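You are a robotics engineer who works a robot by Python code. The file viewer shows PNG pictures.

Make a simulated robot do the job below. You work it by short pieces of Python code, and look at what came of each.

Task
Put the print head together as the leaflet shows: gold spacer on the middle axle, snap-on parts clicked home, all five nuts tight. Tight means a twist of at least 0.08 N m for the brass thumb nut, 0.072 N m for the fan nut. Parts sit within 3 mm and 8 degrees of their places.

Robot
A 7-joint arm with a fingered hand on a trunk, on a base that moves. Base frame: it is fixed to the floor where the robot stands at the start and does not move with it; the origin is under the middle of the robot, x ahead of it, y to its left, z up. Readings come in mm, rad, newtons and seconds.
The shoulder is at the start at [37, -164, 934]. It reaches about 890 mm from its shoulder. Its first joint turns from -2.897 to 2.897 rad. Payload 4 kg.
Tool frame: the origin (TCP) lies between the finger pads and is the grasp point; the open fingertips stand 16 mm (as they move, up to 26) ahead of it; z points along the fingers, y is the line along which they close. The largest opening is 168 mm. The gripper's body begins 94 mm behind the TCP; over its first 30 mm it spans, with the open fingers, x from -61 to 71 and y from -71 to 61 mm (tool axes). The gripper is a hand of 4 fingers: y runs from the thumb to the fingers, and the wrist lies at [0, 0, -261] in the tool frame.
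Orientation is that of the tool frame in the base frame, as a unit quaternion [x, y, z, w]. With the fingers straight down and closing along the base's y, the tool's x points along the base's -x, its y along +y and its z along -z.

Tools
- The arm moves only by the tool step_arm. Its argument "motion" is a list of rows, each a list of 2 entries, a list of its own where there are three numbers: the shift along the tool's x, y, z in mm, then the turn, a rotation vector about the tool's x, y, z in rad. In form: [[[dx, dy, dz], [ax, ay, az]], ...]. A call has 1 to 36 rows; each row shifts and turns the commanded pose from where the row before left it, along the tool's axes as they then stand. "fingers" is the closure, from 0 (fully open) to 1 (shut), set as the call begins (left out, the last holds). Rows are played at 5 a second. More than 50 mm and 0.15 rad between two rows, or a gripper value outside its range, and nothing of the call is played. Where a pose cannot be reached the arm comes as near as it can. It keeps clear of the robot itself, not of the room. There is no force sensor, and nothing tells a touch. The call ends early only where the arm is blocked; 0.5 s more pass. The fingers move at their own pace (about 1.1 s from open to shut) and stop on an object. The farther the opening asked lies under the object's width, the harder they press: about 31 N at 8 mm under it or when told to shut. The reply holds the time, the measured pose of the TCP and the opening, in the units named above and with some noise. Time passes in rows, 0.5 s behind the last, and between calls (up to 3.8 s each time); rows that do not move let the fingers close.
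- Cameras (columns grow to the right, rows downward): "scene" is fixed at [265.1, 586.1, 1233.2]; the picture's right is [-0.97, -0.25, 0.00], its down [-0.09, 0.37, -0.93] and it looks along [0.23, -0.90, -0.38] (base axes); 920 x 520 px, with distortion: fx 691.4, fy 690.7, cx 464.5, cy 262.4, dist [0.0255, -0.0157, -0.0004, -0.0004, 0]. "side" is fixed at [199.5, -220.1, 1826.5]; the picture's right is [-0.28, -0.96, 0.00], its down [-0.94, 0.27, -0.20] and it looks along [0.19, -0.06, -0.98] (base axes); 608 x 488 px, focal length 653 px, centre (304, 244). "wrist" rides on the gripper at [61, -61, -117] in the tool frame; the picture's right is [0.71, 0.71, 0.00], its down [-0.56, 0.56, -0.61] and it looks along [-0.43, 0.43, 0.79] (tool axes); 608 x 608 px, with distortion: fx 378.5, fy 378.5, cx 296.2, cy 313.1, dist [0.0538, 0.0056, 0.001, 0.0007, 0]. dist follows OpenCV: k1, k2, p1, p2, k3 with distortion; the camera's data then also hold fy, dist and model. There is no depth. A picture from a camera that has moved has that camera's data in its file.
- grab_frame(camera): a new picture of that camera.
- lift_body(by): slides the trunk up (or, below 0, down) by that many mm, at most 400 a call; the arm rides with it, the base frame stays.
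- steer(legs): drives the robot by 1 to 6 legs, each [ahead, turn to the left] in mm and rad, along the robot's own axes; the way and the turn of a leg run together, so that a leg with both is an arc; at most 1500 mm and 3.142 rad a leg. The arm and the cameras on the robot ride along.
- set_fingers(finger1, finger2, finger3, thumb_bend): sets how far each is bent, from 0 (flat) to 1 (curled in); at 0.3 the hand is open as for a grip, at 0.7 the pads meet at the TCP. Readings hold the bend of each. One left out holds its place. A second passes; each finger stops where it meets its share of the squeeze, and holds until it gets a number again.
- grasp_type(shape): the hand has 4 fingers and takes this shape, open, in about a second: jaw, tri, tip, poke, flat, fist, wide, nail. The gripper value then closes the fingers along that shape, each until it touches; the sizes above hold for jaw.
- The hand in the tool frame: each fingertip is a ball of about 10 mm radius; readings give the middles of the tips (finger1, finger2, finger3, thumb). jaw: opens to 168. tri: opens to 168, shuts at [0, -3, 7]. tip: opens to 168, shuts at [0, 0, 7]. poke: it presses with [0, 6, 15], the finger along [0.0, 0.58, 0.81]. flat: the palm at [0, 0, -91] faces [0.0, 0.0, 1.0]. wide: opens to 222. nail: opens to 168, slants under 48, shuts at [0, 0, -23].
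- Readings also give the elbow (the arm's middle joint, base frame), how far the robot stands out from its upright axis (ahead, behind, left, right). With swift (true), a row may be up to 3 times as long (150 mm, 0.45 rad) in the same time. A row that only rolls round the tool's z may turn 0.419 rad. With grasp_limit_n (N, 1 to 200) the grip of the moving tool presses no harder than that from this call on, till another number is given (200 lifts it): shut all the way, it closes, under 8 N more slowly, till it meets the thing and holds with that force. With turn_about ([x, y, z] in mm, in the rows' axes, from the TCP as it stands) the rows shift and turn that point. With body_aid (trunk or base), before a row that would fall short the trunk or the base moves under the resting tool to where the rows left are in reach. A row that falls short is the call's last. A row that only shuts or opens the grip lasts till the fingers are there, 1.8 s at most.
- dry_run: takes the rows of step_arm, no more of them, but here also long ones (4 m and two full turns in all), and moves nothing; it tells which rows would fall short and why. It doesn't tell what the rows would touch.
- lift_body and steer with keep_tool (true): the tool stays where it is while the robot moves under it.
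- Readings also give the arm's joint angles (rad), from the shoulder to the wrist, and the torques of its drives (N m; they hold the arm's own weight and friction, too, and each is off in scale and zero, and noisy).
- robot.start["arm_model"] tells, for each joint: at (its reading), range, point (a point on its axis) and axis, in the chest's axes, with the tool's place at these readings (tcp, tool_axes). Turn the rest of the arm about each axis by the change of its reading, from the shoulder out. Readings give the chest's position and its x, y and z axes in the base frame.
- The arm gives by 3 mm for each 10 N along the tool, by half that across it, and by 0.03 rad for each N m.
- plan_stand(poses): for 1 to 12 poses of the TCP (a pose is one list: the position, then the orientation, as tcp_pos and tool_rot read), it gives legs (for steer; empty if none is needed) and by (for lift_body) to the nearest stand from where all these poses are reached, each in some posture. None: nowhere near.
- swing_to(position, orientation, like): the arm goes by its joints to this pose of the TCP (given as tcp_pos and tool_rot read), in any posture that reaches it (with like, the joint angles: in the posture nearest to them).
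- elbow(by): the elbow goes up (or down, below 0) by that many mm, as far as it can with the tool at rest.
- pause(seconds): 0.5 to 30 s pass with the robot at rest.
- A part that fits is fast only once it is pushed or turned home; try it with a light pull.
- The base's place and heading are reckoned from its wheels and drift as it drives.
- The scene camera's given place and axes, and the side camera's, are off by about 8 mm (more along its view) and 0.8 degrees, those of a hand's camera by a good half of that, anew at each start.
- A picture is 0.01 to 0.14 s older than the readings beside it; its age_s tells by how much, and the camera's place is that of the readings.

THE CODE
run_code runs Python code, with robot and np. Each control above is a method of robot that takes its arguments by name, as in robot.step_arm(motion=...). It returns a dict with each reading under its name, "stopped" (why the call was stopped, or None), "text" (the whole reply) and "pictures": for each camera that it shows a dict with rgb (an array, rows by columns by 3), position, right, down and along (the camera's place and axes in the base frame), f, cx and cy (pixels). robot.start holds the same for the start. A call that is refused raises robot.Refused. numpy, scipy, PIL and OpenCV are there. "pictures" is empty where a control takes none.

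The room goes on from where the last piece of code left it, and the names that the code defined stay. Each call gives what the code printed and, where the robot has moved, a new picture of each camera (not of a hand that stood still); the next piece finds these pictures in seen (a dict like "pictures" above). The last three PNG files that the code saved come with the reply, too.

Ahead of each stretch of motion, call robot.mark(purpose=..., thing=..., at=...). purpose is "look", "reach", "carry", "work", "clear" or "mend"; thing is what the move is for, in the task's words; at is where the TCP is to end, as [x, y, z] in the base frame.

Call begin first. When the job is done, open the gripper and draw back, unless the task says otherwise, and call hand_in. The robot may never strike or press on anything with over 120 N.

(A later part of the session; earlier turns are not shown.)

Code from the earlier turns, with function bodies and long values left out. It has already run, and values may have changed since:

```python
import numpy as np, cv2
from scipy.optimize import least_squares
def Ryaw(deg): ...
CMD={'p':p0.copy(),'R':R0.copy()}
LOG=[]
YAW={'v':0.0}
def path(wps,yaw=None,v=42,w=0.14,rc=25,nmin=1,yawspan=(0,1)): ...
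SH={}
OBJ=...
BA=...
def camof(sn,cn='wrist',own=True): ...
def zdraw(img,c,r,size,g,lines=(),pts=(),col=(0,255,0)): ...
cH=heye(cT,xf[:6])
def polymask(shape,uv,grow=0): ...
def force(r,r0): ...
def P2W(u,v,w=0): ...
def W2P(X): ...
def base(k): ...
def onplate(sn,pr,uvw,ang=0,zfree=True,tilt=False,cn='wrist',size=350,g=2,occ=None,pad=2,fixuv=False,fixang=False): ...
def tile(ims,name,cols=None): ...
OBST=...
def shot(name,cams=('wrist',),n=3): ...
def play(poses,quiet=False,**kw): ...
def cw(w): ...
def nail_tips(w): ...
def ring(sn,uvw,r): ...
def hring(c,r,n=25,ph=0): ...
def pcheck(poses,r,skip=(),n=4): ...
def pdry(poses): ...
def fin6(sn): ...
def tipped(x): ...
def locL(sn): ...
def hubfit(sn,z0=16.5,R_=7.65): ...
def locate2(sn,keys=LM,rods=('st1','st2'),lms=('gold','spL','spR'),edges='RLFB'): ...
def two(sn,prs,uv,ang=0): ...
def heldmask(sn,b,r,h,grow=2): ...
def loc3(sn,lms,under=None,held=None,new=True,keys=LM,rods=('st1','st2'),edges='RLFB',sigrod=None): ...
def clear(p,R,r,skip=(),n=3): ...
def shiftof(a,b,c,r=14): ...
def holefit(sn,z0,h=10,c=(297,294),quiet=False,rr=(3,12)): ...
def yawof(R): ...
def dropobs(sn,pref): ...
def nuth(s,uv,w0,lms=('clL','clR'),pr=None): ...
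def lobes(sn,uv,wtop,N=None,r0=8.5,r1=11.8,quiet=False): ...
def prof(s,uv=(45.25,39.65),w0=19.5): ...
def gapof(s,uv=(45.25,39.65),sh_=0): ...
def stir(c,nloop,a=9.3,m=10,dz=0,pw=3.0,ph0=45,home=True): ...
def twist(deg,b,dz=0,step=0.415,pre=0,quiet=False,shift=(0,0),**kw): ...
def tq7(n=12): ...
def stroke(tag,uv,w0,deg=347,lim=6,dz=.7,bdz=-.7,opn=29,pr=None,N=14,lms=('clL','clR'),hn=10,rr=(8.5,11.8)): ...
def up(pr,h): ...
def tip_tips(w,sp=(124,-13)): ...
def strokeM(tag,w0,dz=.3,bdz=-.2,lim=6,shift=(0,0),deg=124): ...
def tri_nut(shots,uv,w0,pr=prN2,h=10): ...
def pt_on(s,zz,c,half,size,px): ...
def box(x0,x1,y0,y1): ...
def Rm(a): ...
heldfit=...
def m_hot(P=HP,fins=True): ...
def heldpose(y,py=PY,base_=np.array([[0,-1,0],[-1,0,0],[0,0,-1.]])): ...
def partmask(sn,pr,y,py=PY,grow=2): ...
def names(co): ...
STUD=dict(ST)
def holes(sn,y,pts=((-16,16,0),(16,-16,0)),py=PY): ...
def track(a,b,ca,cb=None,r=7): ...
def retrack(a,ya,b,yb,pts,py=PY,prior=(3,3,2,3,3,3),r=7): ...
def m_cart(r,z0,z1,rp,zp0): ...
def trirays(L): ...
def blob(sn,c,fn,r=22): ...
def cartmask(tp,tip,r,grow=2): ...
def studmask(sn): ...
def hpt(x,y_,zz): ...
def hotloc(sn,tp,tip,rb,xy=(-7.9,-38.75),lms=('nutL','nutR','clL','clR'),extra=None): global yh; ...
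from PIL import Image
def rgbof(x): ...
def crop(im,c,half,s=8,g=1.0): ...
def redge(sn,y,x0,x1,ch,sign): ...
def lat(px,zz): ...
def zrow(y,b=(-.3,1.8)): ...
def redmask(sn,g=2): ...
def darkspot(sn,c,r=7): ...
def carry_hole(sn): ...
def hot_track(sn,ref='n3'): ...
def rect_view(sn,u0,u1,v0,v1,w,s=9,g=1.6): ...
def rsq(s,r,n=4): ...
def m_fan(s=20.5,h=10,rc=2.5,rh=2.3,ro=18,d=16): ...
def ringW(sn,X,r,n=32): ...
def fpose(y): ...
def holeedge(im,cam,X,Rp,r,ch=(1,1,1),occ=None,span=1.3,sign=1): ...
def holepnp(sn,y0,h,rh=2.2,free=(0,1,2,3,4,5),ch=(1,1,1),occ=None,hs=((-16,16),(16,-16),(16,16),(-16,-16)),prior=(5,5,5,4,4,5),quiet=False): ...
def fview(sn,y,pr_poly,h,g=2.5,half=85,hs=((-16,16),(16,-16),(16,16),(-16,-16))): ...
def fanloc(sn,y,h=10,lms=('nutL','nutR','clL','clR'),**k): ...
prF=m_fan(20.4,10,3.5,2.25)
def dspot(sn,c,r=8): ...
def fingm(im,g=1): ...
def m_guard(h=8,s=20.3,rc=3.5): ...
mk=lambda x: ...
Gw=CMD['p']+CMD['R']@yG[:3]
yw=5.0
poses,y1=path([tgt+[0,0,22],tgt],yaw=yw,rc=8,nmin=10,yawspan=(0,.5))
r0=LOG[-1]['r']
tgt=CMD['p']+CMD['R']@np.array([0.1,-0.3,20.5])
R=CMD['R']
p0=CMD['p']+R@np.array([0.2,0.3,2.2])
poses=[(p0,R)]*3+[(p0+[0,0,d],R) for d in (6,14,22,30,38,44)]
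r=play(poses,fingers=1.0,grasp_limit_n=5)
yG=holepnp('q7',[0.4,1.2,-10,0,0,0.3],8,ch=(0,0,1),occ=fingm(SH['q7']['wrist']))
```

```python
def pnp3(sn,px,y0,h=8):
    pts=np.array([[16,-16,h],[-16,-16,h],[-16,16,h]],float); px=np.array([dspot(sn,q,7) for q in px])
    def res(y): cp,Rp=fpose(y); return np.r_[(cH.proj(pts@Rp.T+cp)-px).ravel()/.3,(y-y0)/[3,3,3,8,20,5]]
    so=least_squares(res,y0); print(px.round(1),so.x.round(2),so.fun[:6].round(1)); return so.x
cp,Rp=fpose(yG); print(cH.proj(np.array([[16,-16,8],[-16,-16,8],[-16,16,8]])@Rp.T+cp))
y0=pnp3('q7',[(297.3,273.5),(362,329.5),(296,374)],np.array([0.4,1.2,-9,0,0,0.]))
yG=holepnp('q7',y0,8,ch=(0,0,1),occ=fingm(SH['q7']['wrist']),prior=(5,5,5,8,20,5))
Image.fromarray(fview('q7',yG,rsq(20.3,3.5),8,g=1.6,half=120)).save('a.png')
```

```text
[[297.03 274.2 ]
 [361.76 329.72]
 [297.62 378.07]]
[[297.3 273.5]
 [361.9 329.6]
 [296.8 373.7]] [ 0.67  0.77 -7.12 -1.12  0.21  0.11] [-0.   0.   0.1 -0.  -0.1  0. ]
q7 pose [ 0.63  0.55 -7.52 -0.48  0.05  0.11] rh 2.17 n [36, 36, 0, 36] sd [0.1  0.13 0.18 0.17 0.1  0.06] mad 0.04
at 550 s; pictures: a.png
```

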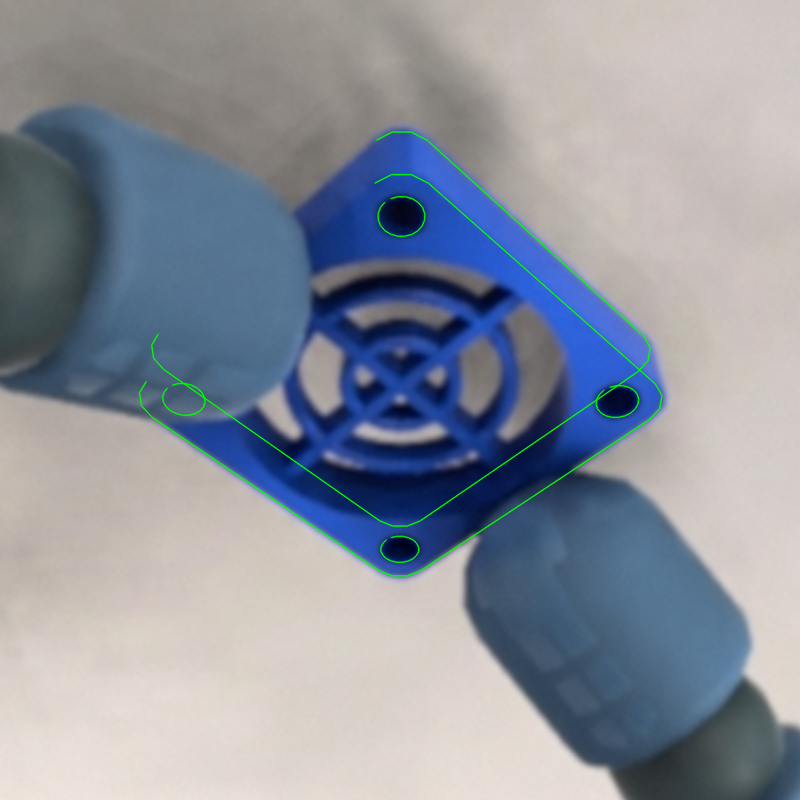

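```python
shot('q8'); print(SH['q8']['wrist'].keys())
y8=holepnp('q8',yG,8,ch=(0,0,1),occ=fingm(SH['q8']['wrist']))
for q in ((297.3,273.5),(361.9,329.6),(296.8,373.7)): print(track('q7','q8',np.array(q))-q)
r=robot.grab_frame(camera='wrist'); print(r['text'][:400])
```

```text
dict_keys(['position', 'right', 'down', 'along', 'f', 'cx', 'cy', 'fy', 'dist', 'model', 'age_s', 'rgb', 'f32', 'raw'])
q8 pose [ 0.62  0.58 -7.49 -0.48  0.05  0.1 ] rh 2.18 n [36, 36, 0, 36] sd [0.1  0.13 0.18 0.17 0.1  0.06] mad 0.04
[-0.02  0.02]
[-0.01  0.01]
[-0.01  0.  ]
taken
at 550 s; pictures: none, as the robot has not moved
```

```python
OBST.pop('guard',None)
yw=-15.5; Rt=Ryaw(yw); H=P2W(0.2,-54.9,44.5); tgt=H-Rt@yG[:3]-np.array([-1.0,2.2,-1.5])
NT=lambda w,sp=(98,5): np.array([[sp[0],0,sp[1]],[0,w/2+9.5,-22],[-sp[0],0,sp[1]],[0,-w/2-9.5,-22]])
poses,y1=path([[CMD['p'][0]+8,CMD['p'][1]+25,tgt[2]+24],tgt+[0,0,24],tgt],yaw=yw,rc=16,v=34,yawspan=(.1,.8))
print(tgt,len(poses),pcheck(poses,NT(31),n=5)); print([ (W2P(p+R@yG[:3])).round().tolist() for p,R in poses])
print(pdry(poses))
robot.mark(purpose='carry',thing='fan guard',at=[float(v) for v in tgt])
r=play(poses); YAW['v']=y1
shot('q9'); 
Image.fromarray(crop(SH['q9']['wrist'],(297,300),110,4,1.8)).save('a.png')
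yG,Q,e,ang=fanloc('q9',yG,8,ch=(0,0,1),occ=fingm(SH['q9']['wrist']))
```

```text
[ 442.65 -339.    811.49] 13 [(10.5, 'st1'), (11.3, 'yn2'), (14.1, 'st2'), (14.6, 'nutR'), (14.8, 'axR')]
[[292.0, -56.0, 20.0], [282.0, -56.0, 43.0], [265.0, -55.0, 68.0], [234.0, -55.0, 70.0], [202.0, -55.0, 70.0], [171.0, -55.0, 70.0], [139.0, -54.0, 70.0], [108.0, -54.0, 70.0], [77.0, -54.0, 70.0], [45.0, -54.0, 70.0], [14.0, -53.0, 70.0], [2.0, -53.0, 56.0], [2.0, -53.0, 46.0]]
every row is in reach
t 553.4 stopped None tcp [ 441.  -340.7  810.8] d [-1.7 -1.7 -0.7] w 32.3 bend [0.15, 0.7, 0.24, 0.45] 
   tips [[112.1, -0.1, -3.7], [0.5, 24.4, -23.8], [-102.0, -0.2, 2.7], [-0.3, -24.9, -24.0]] tq [0.77, 0.11, -8.7, -4.55, 0.03, -0.1, -0.04]
q9 pose [ 0.52  0.53 -7.59 -0.46  0.17  0.06] rh 2.20 n [36, 36, 0, 36] sd [0.1  0.13 0.18 0.17 0.1  0.06] mad 0.03
Traceback (most recent call last):
  File "code325", line 11, in <module>
    yG,Q,e,ang=fanloc('q9',yG,8,ch=(0,0,1),occ=fingm(SH['q9']['wrist']))
               ~~~~~~^^^^^^^^^^^^^^^^^^^^^^^^^^^^^^^^^^^^^^^^^^^^^^^^^^^
  File "code307", line 2, in fanloc
    y=holepnp(sn,y,h,**k); p,R,V=loc3(sn,lms,None,None,new=False,rods=(),edges='RLB'); Q,e,ang=holes(sn,y,py=0)
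                                 ~~~~^^^^^^^^^^^^^^^^^^^^^^^^^^^^^^^^^^^^^^^^^^^^^^^^
  File "code165", line 7, in loc3
    p,R,V=locate(sn,list(keys),list(rods),edges=edges,new=new); c=camof(sn); hm=handmask(sn,0)
          ~~~~~~^^^^^^^^^^^^^^^^^^^^^^^^^^^^^^^^^^^^^^^^^^^^^^
TypeError: 'numpy.ndarray' object is not callable
at 553 s; pictures: scene, wrist, side, a.png
```

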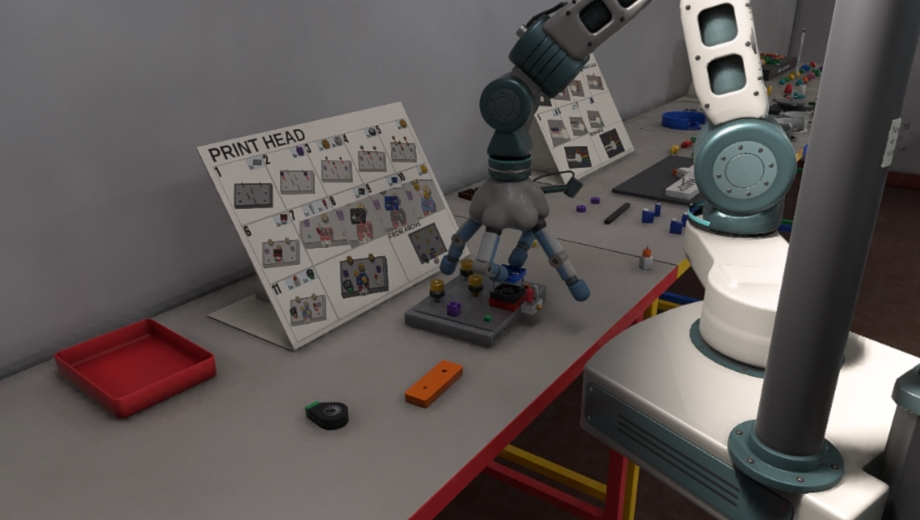

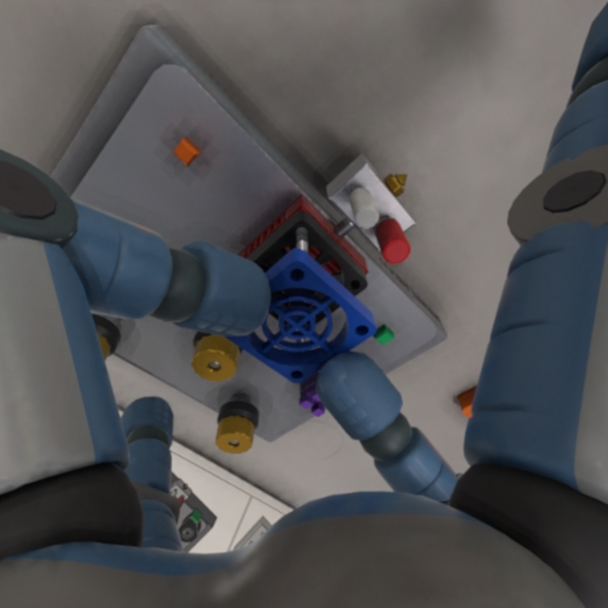

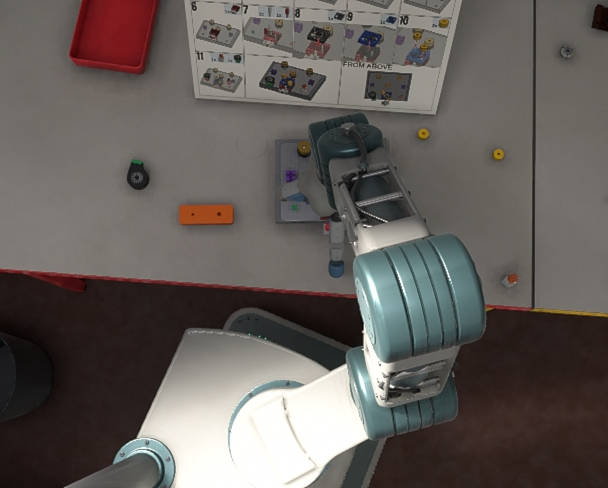

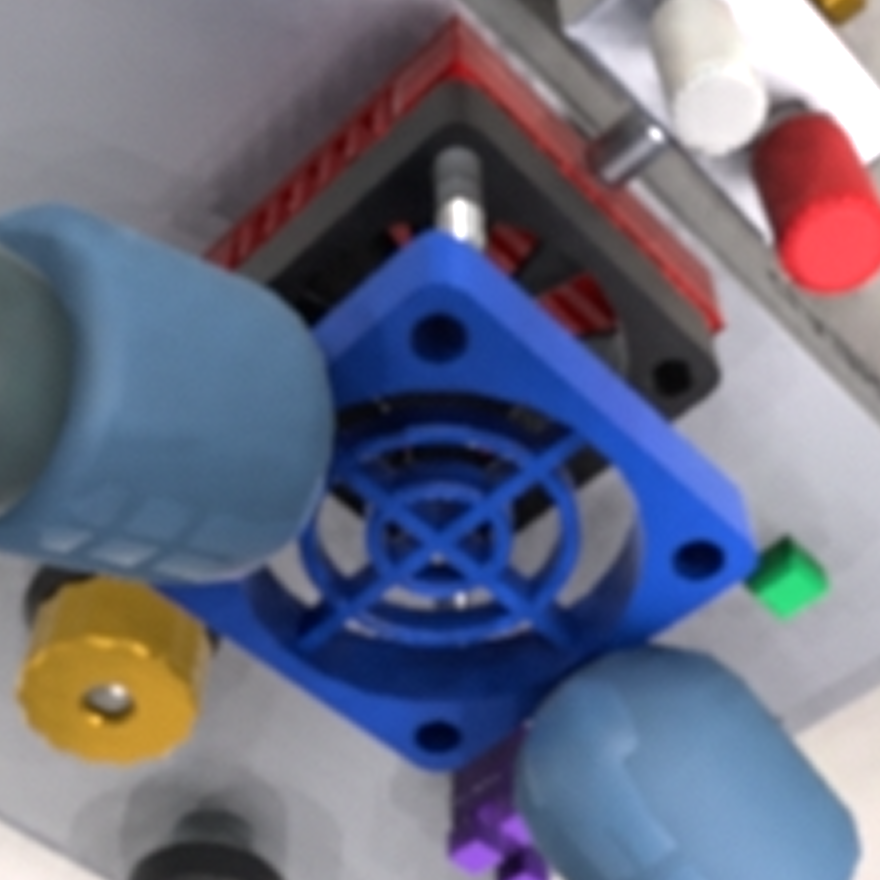

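```python
import types,dis
def names(code):
    s=set(i.argval for i in dis.get_instructions(code) if i.opname in('LOAD_GLOBAL','LOAD_NAME'))
    for c in code.co_consts:
        if isinstance(c,types.CodeType): s|=names(c)
    return s
def deps(fn,seen_=None):
    seen_=set() if seen_ is None else seen_
    for n in names(globals()[fn].__code__):
        if n in seen_ or n not in globals(): continue
        seen_.add(n)
        if isinstance(globals()[n],types.FunctionType) and globals()[n].__globals__ is globals(): deps(n,seen_)
    return seen_
D=deps('loc3'); print([(n,type(globals()[n]).__name__) for n in sorted(D) if not isinstance(globals()[n],(types.FunctionType,types.ModuleType))])
for fn in D:
    f=globals()[fn]
    if isinstance(f,types.FunctionType) and 'top' in names(f.__code__): print('uses top:',fn)
import linecache,re
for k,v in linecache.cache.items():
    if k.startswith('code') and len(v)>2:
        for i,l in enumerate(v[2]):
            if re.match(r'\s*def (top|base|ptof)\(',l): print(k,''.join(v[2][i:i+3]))
```

```text
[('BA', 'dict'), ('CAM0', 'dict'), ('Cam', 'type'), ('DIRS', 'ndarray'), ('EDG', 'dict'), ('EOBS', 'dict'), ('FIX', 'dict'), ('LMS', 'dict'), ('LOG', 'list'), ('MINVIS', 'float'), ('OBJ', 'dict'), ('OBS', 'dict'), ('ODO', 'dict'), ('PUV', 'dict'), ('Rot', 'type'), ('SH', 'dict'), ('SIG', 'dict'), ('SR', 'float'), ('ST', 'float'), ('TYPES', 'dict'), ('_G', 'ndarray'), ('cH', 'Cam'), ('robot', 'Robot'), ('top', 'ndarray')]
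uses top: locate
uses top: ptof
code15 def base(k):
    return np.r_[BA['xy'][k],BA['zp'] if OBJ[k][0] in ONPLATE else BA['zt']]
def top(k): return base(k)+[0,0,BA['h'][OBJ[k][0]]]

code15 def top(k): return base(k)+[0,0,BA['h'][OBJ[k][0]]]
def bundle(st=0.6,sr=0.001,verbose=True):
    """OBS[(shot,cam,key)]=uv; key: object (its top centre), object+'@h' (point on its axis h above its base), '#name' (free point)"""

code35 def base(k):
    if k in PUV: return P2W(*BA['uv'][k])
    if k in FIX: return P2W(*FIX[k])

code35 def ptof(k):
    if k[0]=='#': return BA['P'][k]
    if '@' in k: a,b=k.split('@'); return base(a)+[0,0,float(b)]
at 553 s; pictures: none, as the robot has not moved
```

```python
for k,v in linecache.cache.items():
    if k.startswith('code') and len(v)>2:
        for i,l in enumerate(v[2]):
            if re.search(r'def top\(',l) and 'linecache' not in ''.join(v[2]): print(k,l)
def top(k): return base(k)+[0,0,BA['h'][OBJ[k][0]]]
FUN={k:v for k,v in globals().items() if isinstance(v,types.FunctionType) and k not in('mk','f')}
def fix():
    for k,v in FUN.items():
        if not isinstance(globals().get(k),types.FunctionType): globals()[k]=v; print('restored',k)
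yG,Q,e,ang=fanloc('q9',yG,8,lms=('nutL','nutM','clR'),ch=(0,0,1),occ=fingm(SH['q9']['wrist']))
c=camof('q9')
for w in (24,26,28):
    q=c.proj(P2W(*STUD['st2'],w)); xr,g1=redge('q9',q[1],q[0]+2,q[0]+9,(1,1,1),-1); xl,g2=redge('q9',q[1],q[0]-9,q[0]-2,(1,1,1),1); print(w,q.round(2),round((xr+xl)/2-q[0],2),round(xr-xl,1))
y,v=onplate('q9',prF,(0.2,-54.9,12),ang=0,zfree=False,size=500,g=2.2,occ=cv2.dilate(((SH['q9']['wrist']['f32'][...,2]-SH['q9']['wrist']['f32'][...,0])>14).astype(np.uint8),np.ones((5,5)))>0|studmask('q9'),pad=1)
Image.fromarray(zdraw(SH['q9']['wrist']['rgb'],(305,265),70,800,2,lines=[ring('q9',(*STUD['st2'],w),1.9) for w in (22,31,40)]+[ring('q9',(-16,-71.3,22),2.2),ring('q9',(0,-55.3,22),17.5)])).save('a.png')
```

```text
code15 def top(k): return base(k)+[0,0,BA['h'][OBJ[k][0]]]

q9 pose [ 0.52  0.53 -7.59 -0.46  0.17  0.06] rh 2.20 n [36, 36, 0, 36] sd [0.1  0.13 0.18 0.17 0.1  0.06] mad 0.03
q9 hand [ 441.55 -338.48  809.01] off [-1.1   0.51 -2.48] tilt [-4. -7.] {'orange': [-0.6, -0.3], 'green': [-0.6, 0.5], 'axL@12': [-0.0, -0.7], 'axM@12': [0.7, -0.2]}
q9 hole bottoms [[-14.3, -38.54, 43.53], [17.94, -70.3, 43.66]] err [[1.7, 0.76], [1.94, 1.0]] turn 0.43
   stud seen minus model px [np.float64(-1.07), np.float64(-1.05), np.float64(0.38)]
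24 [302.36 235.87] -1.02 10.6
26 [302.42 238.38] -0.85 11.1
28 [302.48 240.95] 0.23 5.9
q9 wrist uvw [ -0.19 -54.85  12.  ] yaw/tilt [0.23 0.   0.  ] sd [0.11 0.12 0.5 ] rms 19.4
at 553 s; pictures: a.png
```

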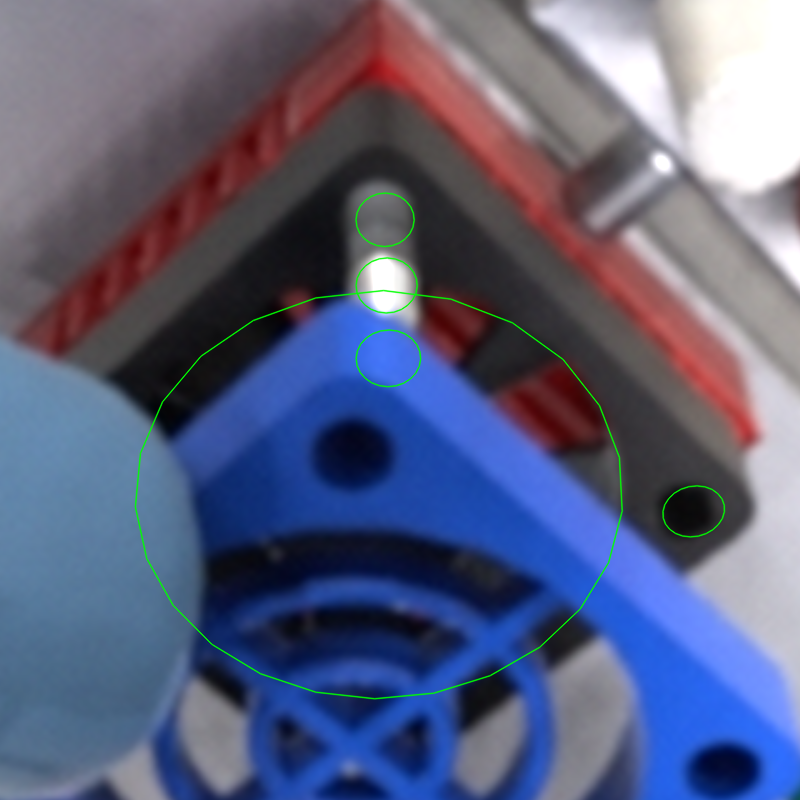

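```python
r0=LOG[-1]['r']
tgt=CMD['p']+np.array([0.0,0.75,-1.8]); robot.mark(purpose='work',thing='fan guard',at=[float(v) for v in tgt-[0,0,16]])
r=play([(CMD['p']+(tgt-CMD['p'])*a,CMD['R']) for a in (.6,1)])
shot('q10'); yG,Q,e,ang=fanloc('q10',yG,8,lms=('nutL','nutM','clR'),ch=(0,0,1),occ=fingm(SH['q10']['wrist']))
Image.fromarray(zdraw(SH['q10']['wrist']['rgb'],(305,265),70,800,2,lines=[ring('q10',(*STUD['st2'],w),1.9) for w in (22,31,40)]+[ring('q10',(-16,-71.3,22),2.2)])).save('a.png')
```

```text
t 553.9 stopped None tcp [ 442.9 -339.5  809. ] d [ 0.2 -1.3 -0.7] w 32.3 bend [0.15, 0.7, 0.24, 0.45] 
   tips [[112.1, -0.1, -3.7], [0.5, 24.4, -23.8], [-102.0, -0.2, 2.7], [-0.3, -24.9, -24.0]] tq [0.33, 0.0, -8.42, -4.43, 0.12, -0.12, -0.01]
q10 pose [ 0.5   0.58 -7.52 -0.54  0.18  0.06] rh 2.20 n [36, 36, 0, 36] sd [0.1  0.13 0.18 0.17 0.1  0.06] mad 0.02
q10 hand [ 442.45 -337.06  808.11] off [-0.2   1.19 -1.58] tilt [-6. -9.] {'orange': [-0.4, -0.5], 'green': [-0.2, 0.4], 'axL@12': [0.1, -0.7], 'axM@12': [0.6, -0.5]}
q10 hole bottoms [[-15.96, -38.0, 42.5], [16.23, -69.81, 42.75]] err [[0.04, 1.3], [0.23, 1.49]] turn 0.34
   stud seen minus model px [np.float64(-0.65), np.float64(-0.37), np.float64(0.58)]
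at 554 s; pictures: scene, wrist, side, a.png
```

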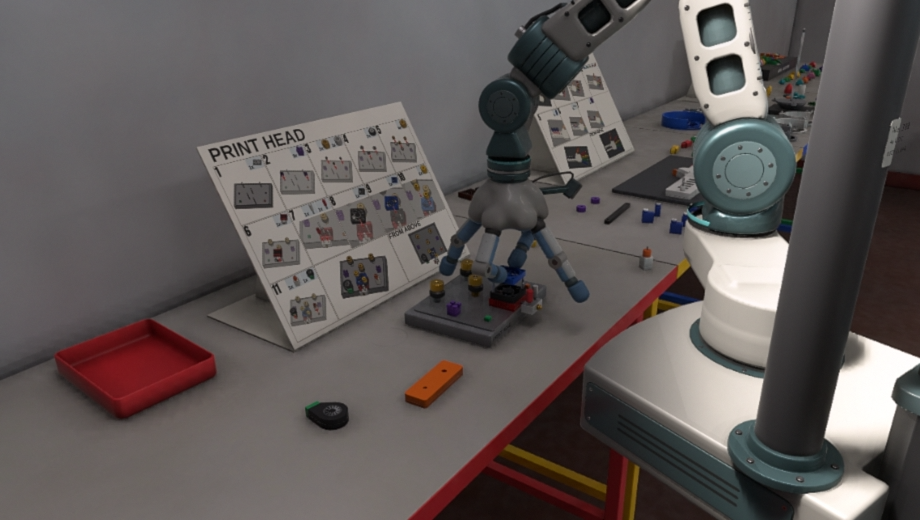

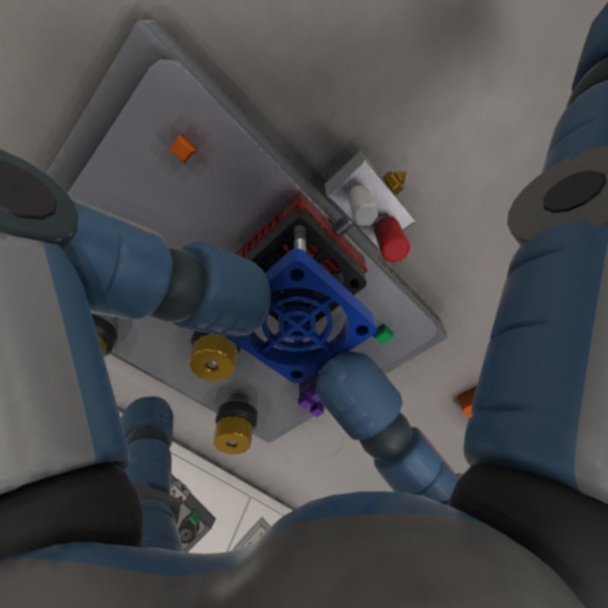

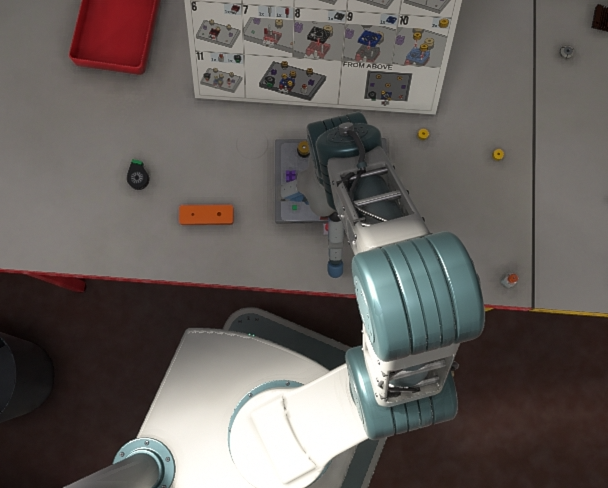

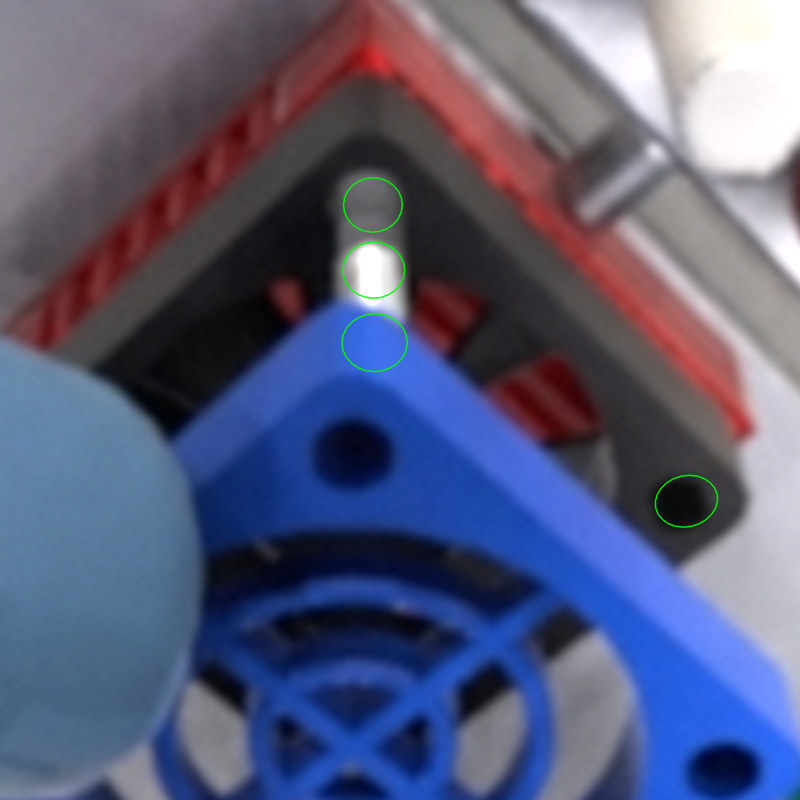

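```python
tgt=CMD['p']+np.array([-0.65,-0.1,-1.4])
r=play([(tgt,CMD['R'])])
shot('q11'); yG,Q,e,ang=fanloc('q11',yG,8,lms=('nutL','nutM','clR'),ch=(0,0,1),occ=fingm(SH['q11']['wrist']))
```

```text
t 554.4 stopped None tcp [ 440.6 -338.   807.3] d [-1.4  0.3 -1. ] w 32.3 bend [0.15, 0.7, 0.24, 0.45] 
   tips [[112.1, -0.1, -3.7], [0.5, 24.4, -23.8], [-102.0, -0.2, 2.7], [-0.3, -24.9, -24.0]] tq [1.06, -0.16, -8.6, -4.47, 0.09, -0.1, -0.04]
q11 pose [ 0.49  0.57 -7.53 -0.58  0.21  0.03] rh 2.20 n [36, 36, 0, 36] sd [0.1  0.13 0.18 0.17 0.1  0.06] mad 0.04
q11 hand [ 441.08 -336.3   805.87] off [-0.92  2.04 -2.42] tilt [-5. -9.] {'orange': [-0.5, -0.7], 'green': [-0.3, 0.5], 'axL@12': [0.0, -0.9], 'axM@12': [0.5, -0.7]}
q11 hole bottoms [[-16.34, -39.55, 40.29], [15.91, -71.3, 40.49]] err [[-0.34, -0.25], [-0.09, -0.0]] turn 0.45
   stud seen minus model px [np.float64(-0.9), np.float64(-0.62), np.float64(1.33)]
at 554 s; pictures: scene, wrist, side
```

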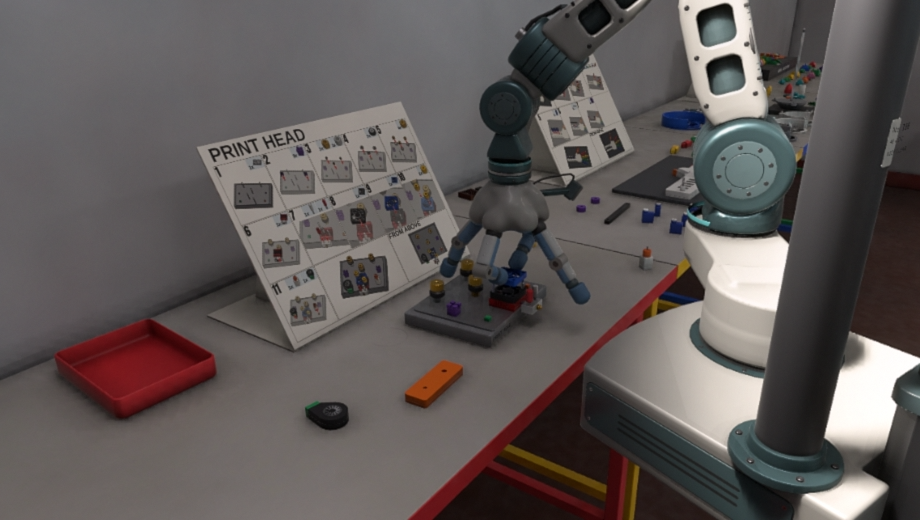

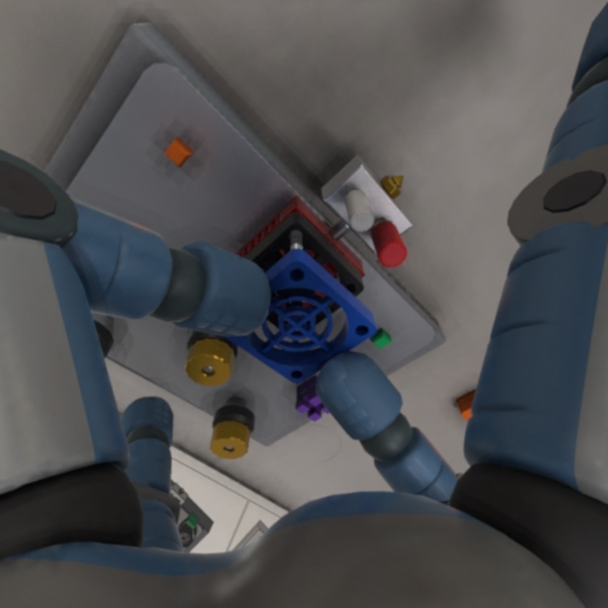

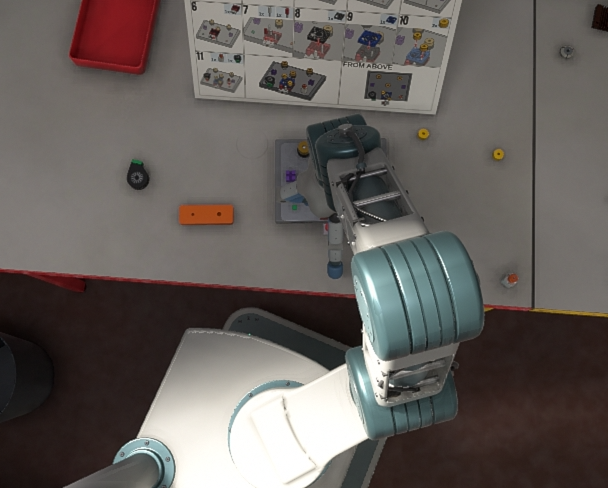

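```python
p0=CMD['p']+np.array([0.2,-0.45,0])
r=play([(p0-[0,0,d],CMD['R']) for d in (.3,1,2,3.4,5)])
shot('q12'); yG2,Q,e,ang=fanloc('q12',yG,8,lms=('nutL','nutM','clR'),ch=(0,0,1),occ=fingm(SH['q12']['wrist'])); print(force(r,r0))
Image.fromarray(fview('q12',yG2,rsq(20.3,3.5),8,g=1.6,half=120)).save('a.png')
```

```text
t 555.8 stopped None tcp [ 441.2 -338.7  802.8] d [-1.   0.1 -0.5] w 32.3 bend [0.15, 0.7, 0.24, 0.45] 
   tips [[112.1, -0.1, -3.7], [0.5, 24.4, -23.8], [-102.0, -0.2, 2.7], [-0.3, -24.9, -24.0]] tq [0.38, 0.57, -8.56, -4.79, 0.27, -0.09, -0.01]
q12 pose [ 0.52  0.79 -8.25 -0.43  3.08  0.24] rh 2.22 n [36, 36, 0, 36] sd [0.15 0.24 0.29 0.27 0.13 0.12] mad 0.07
q12 hand [ 441.86 -337.37  800.95] off [-0.35  1.43 -2.33] tilt [-6. -8.] {'orange': [-0.5, -0.4], 'green': [-0.2, 0.1], 'axL@12': [0.3, -0.8], 'axM@12': [0.9, -0.4]}
q12 hole bottoms [[-15.66, -38.49, 35.25], [16.44, -70.33, 37.14]] err [[0.34, 0.81], [0.44, 0.97]] turn 0.23
   stud seen minus model px [np.float64(-1.15), np.float64(-0.95), np.float64(1.55)]
[-0.95  0.51  1.12]
at 556 s; pictures: scene, wrist, side, a.png
```

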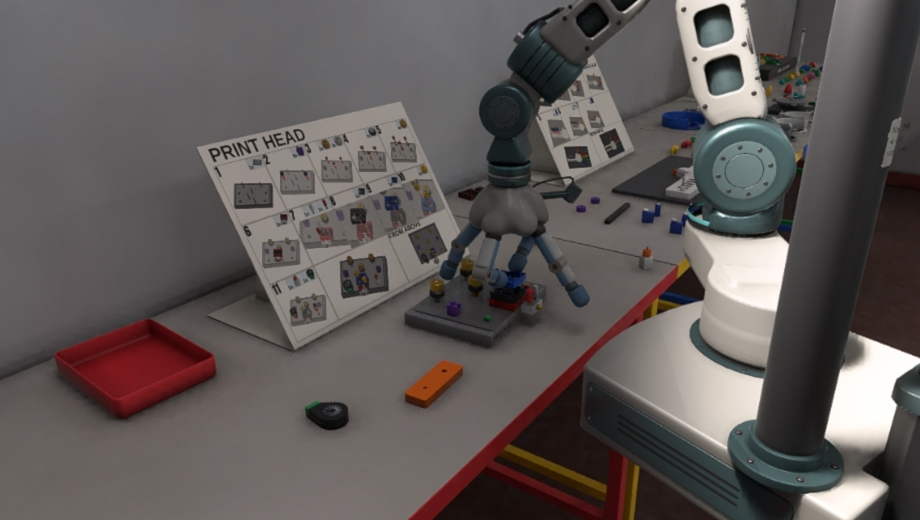

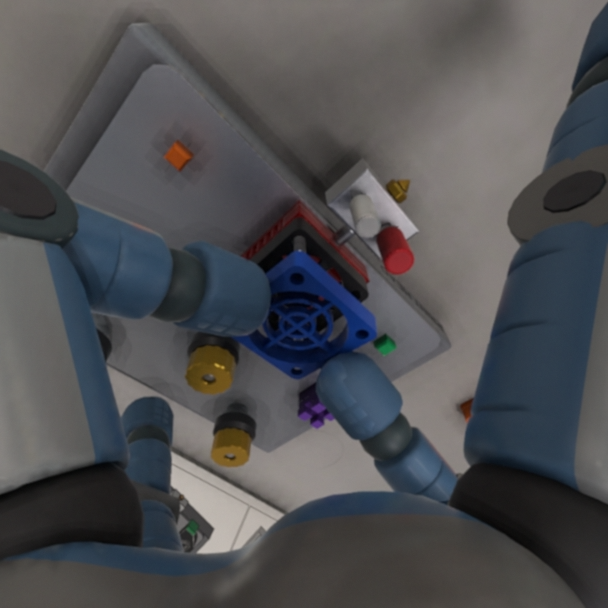

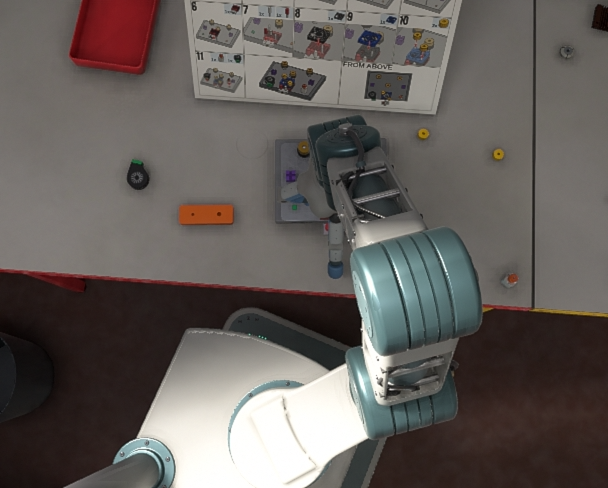

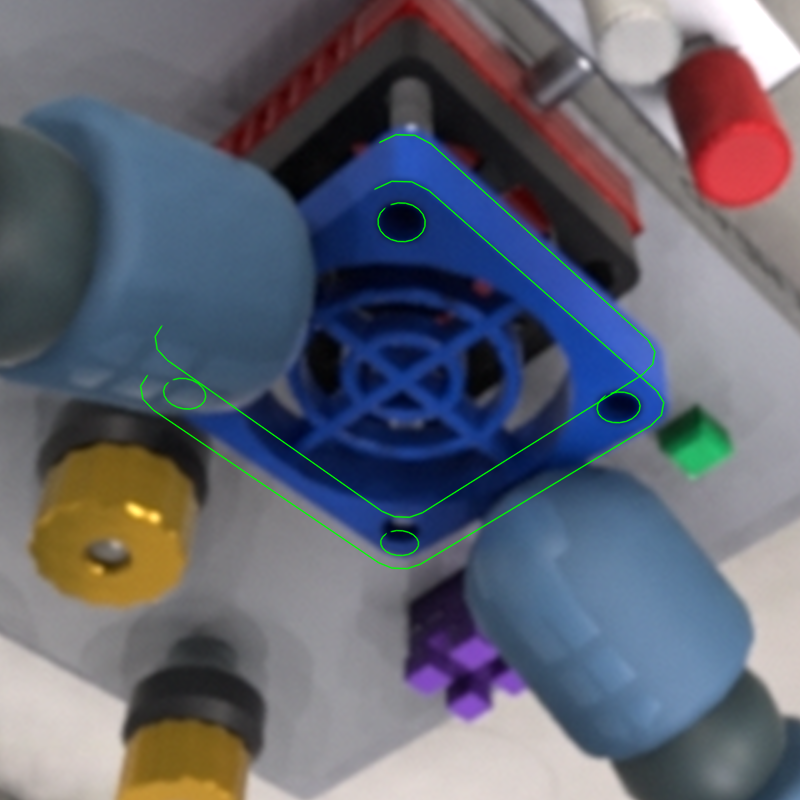

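```python
im=SH['q12']['wrist']
tile([crop(im,(297,270),30,12,2.2),crop(im,(297,368),30,12,2.2),crop(SH['q11']['wrist'],(297,270),30,12,2.2),crop(SH['q11']['wrist'],(297,368),30,12,2.2)],'a.png',2)
ms=cv2.dilate(((im['f32'][...,2]-im['f32'][...,0])<12).astype(np.uint8),np.ones((1,1)))>0
best=None
for t0 in (3,6,9):
    y,ps,v=heldfit('q12',m_guard(),[.5,.6,-7.6,-.5,t0,0],free=(0,1,2,3,4,5),py=0,g=1.8,occ=fingm(im,2)|polymask((608,608,3),hring(np.array([.5,.6,-15.5]),15.5),0))
    yy=holepnp('q12',y,8,ch=(0,0,1),occ=fingm(im),prior=(.5,.5,1,.5,20,1)); holes('q12',yy,py=0)
Image.fromarray(fview('q12',yy,rsq(20.3,3.5),8,g=1.6,half=120)).save('b.png')
```

```text
q12 held [ 1.28  1.41 -7.1  -3.58  6.73 -1.1 ] rms 10.4
q12 pose [ 1.14  0.62 -7.61 -0.26  6.3   0.28] rh 2.18 n [36, 36, 0, 36] sd [0.1  0.12 0.17 0.15 0.1  0.06] mad 0.04
q12 hole bottoms [[-15.47, -39.18, 33.67], [16.59, -70.89, 37.45]] err [[0.53, 0.12], [0.59, 0.41]] turn 0.31
q12 held [ 1.88  0.69 -8.14 -3.08  7.13 -0.93] rms 9.5
q12 pose [ 1.17  0.59 -7.67 -0.23  6.32  0.28] rh 2.17 n [36, 36, 0, 36] sd [0.09 0.12 0.17 0.15 0.1  0.06] mad 0.05
q12 hole bottoms [[-15.43, -39.21, 33.71], [16.63, -70.92, 37.52]] err [[0.57, 0.09], [0.63, 0.38]] turn 0.31
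q12 held [ 1.58  0.79 -7.72 -2.27  6.89 -0.37] rms 8.9
q12 pose [ 1.16  0.6  -7.65 -0.23  6.31  0.28] rh 2.17 n [36, 36, 0, 36] sd [0.09 0.12 0.17 0.15 0.1  0.06] mad 0.05
q12 hole bottoms [[-15.44, -39.2, 33.69], [16.62, -70.91, 37.5]] err [[0.56, 0.1], [0.62, 0.39]] turn 0.31
at 556 s; pictures: a.png, b.png
```

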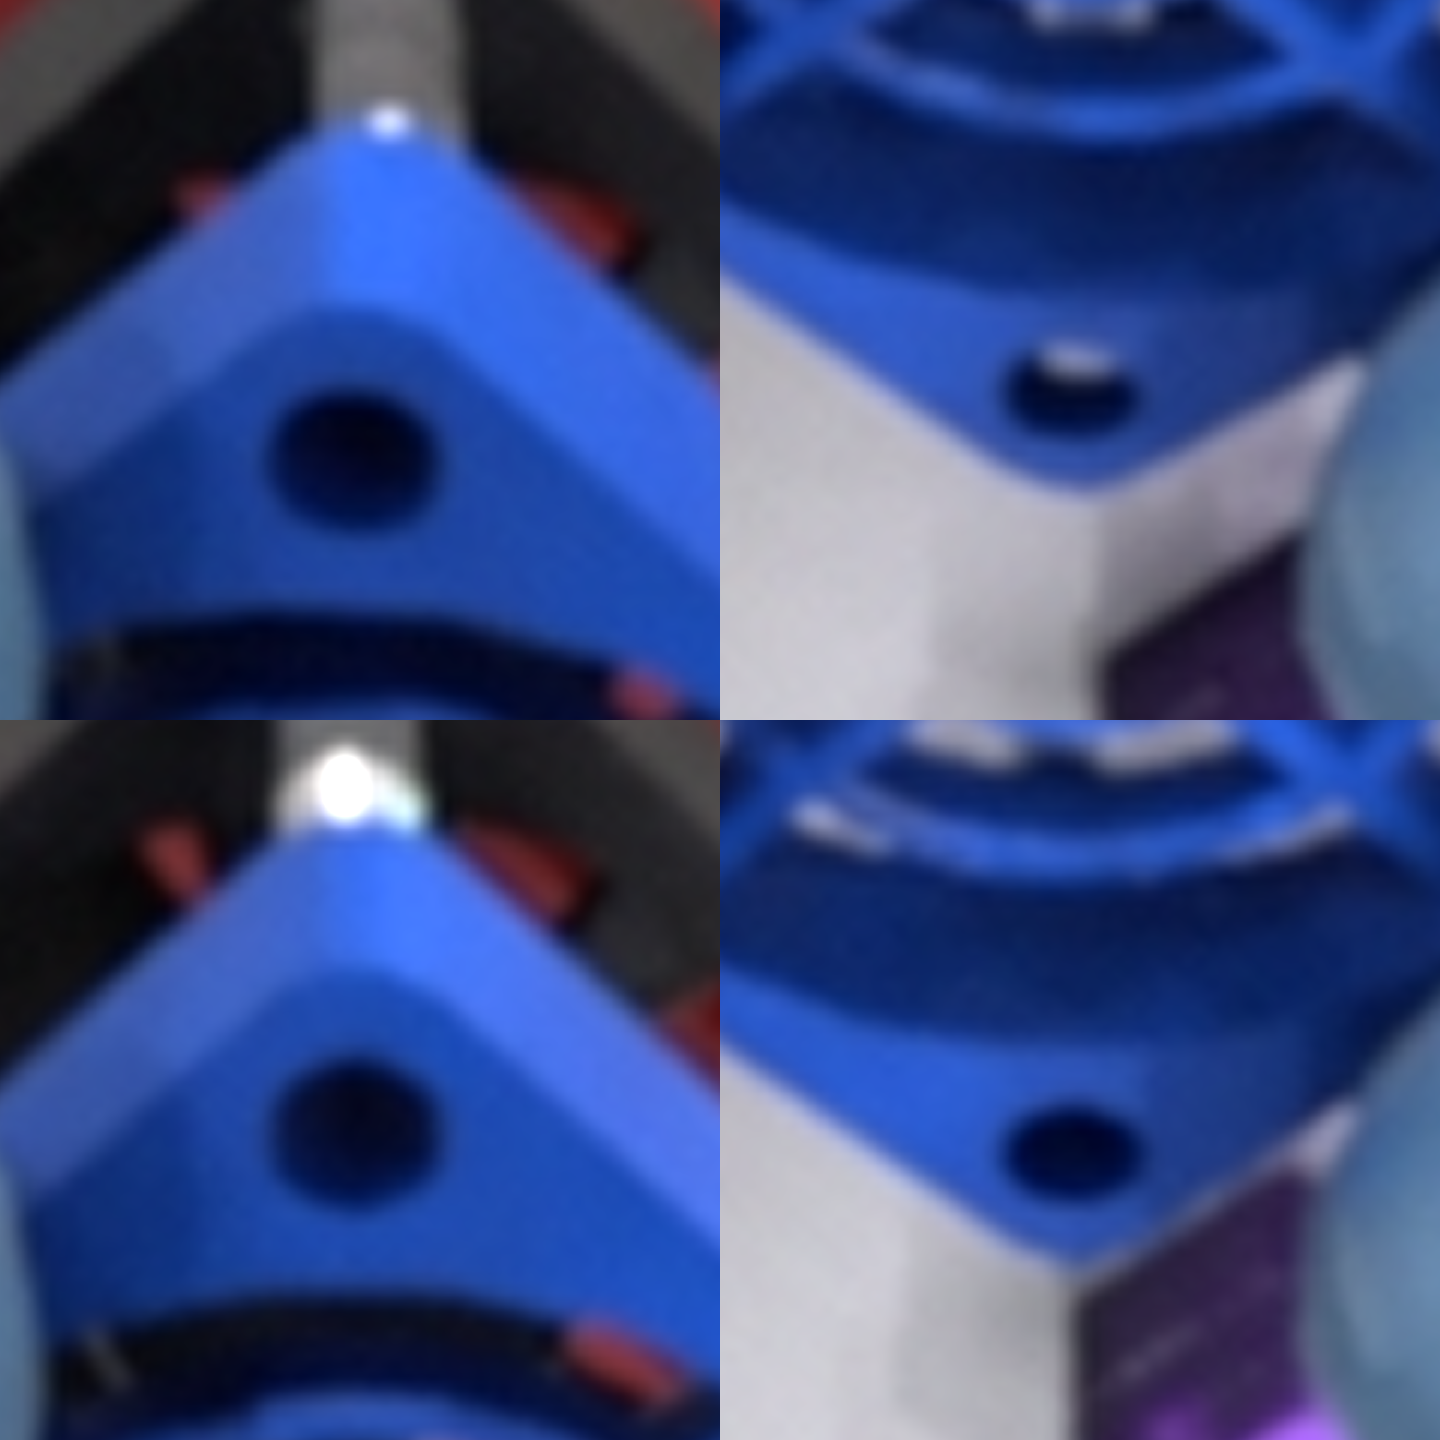

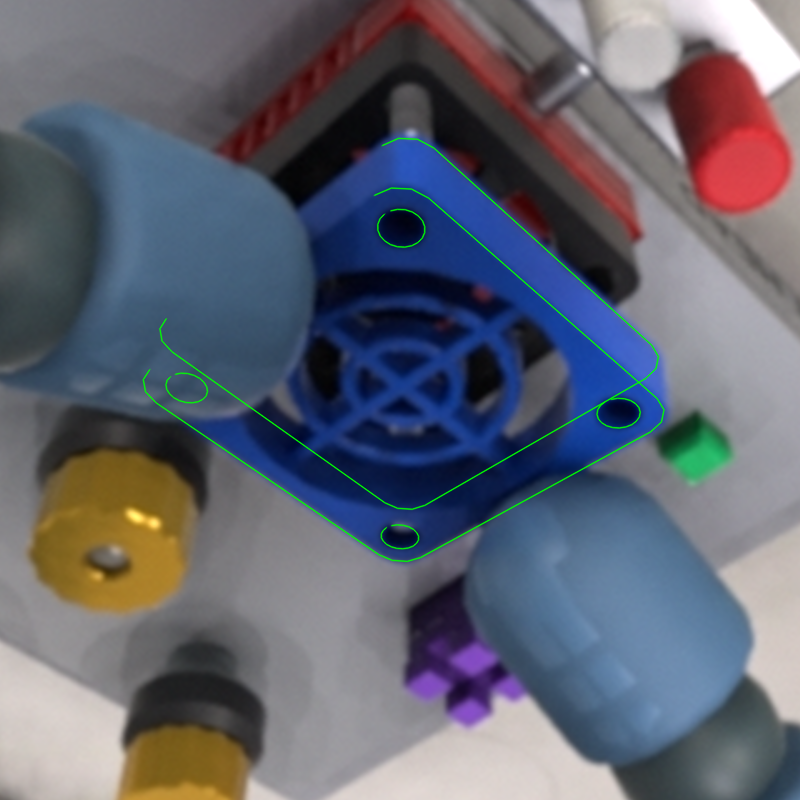

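```python
p0=CMD['p']+np.array([-0.55,0.25,0])
r=play([(p0-[0,0,d],CMD['R']) for d in (0,.8,1.8,2.9,4)])
shot('q13'); im=SH['q13']['wrist']
print(force(r,r0))
tile([crop(im,(297,320),90,5,1.8),crop(SH['q12']['wrist'],(297,320),90,5,1.8)],'a.png',2)
p,R,V=loc3('q13',('nutL','nutM','clR'),None,None,new=False,rods=(),edges='RLB')
```

```text
t 557.0 stopped None tcp [ 442.5 -339.1  799. ] d [ 0.8 -0.6 -0.3] w 32.3 bend [0.15, 0.7, 0.24, 0.45] 
   tips [[112.1, -0.1, -3.7], [0.5, 24.4, -23.8], [-102.0, -0.2, 2.7], [-0.3, -24.9, -24.0]] tq [0.5, 0.1, -8.47, -4.18, 0.15, -0.06, -0.02]
[ 0.14 -0.25  0.94]
q13 hand [ 441.77 -337.55  795.71] off [ 0.12  1.   -3.58] tilt [ -5. -10.] {'orange': [-0.2, 0.1], 'green': [1.3, 1.8], 'axL@12': [-0.3, 2.0], 'axM@12': [1.3, 1.6]}
at 557 s; pictures: scene, wrist, side, a.png
```

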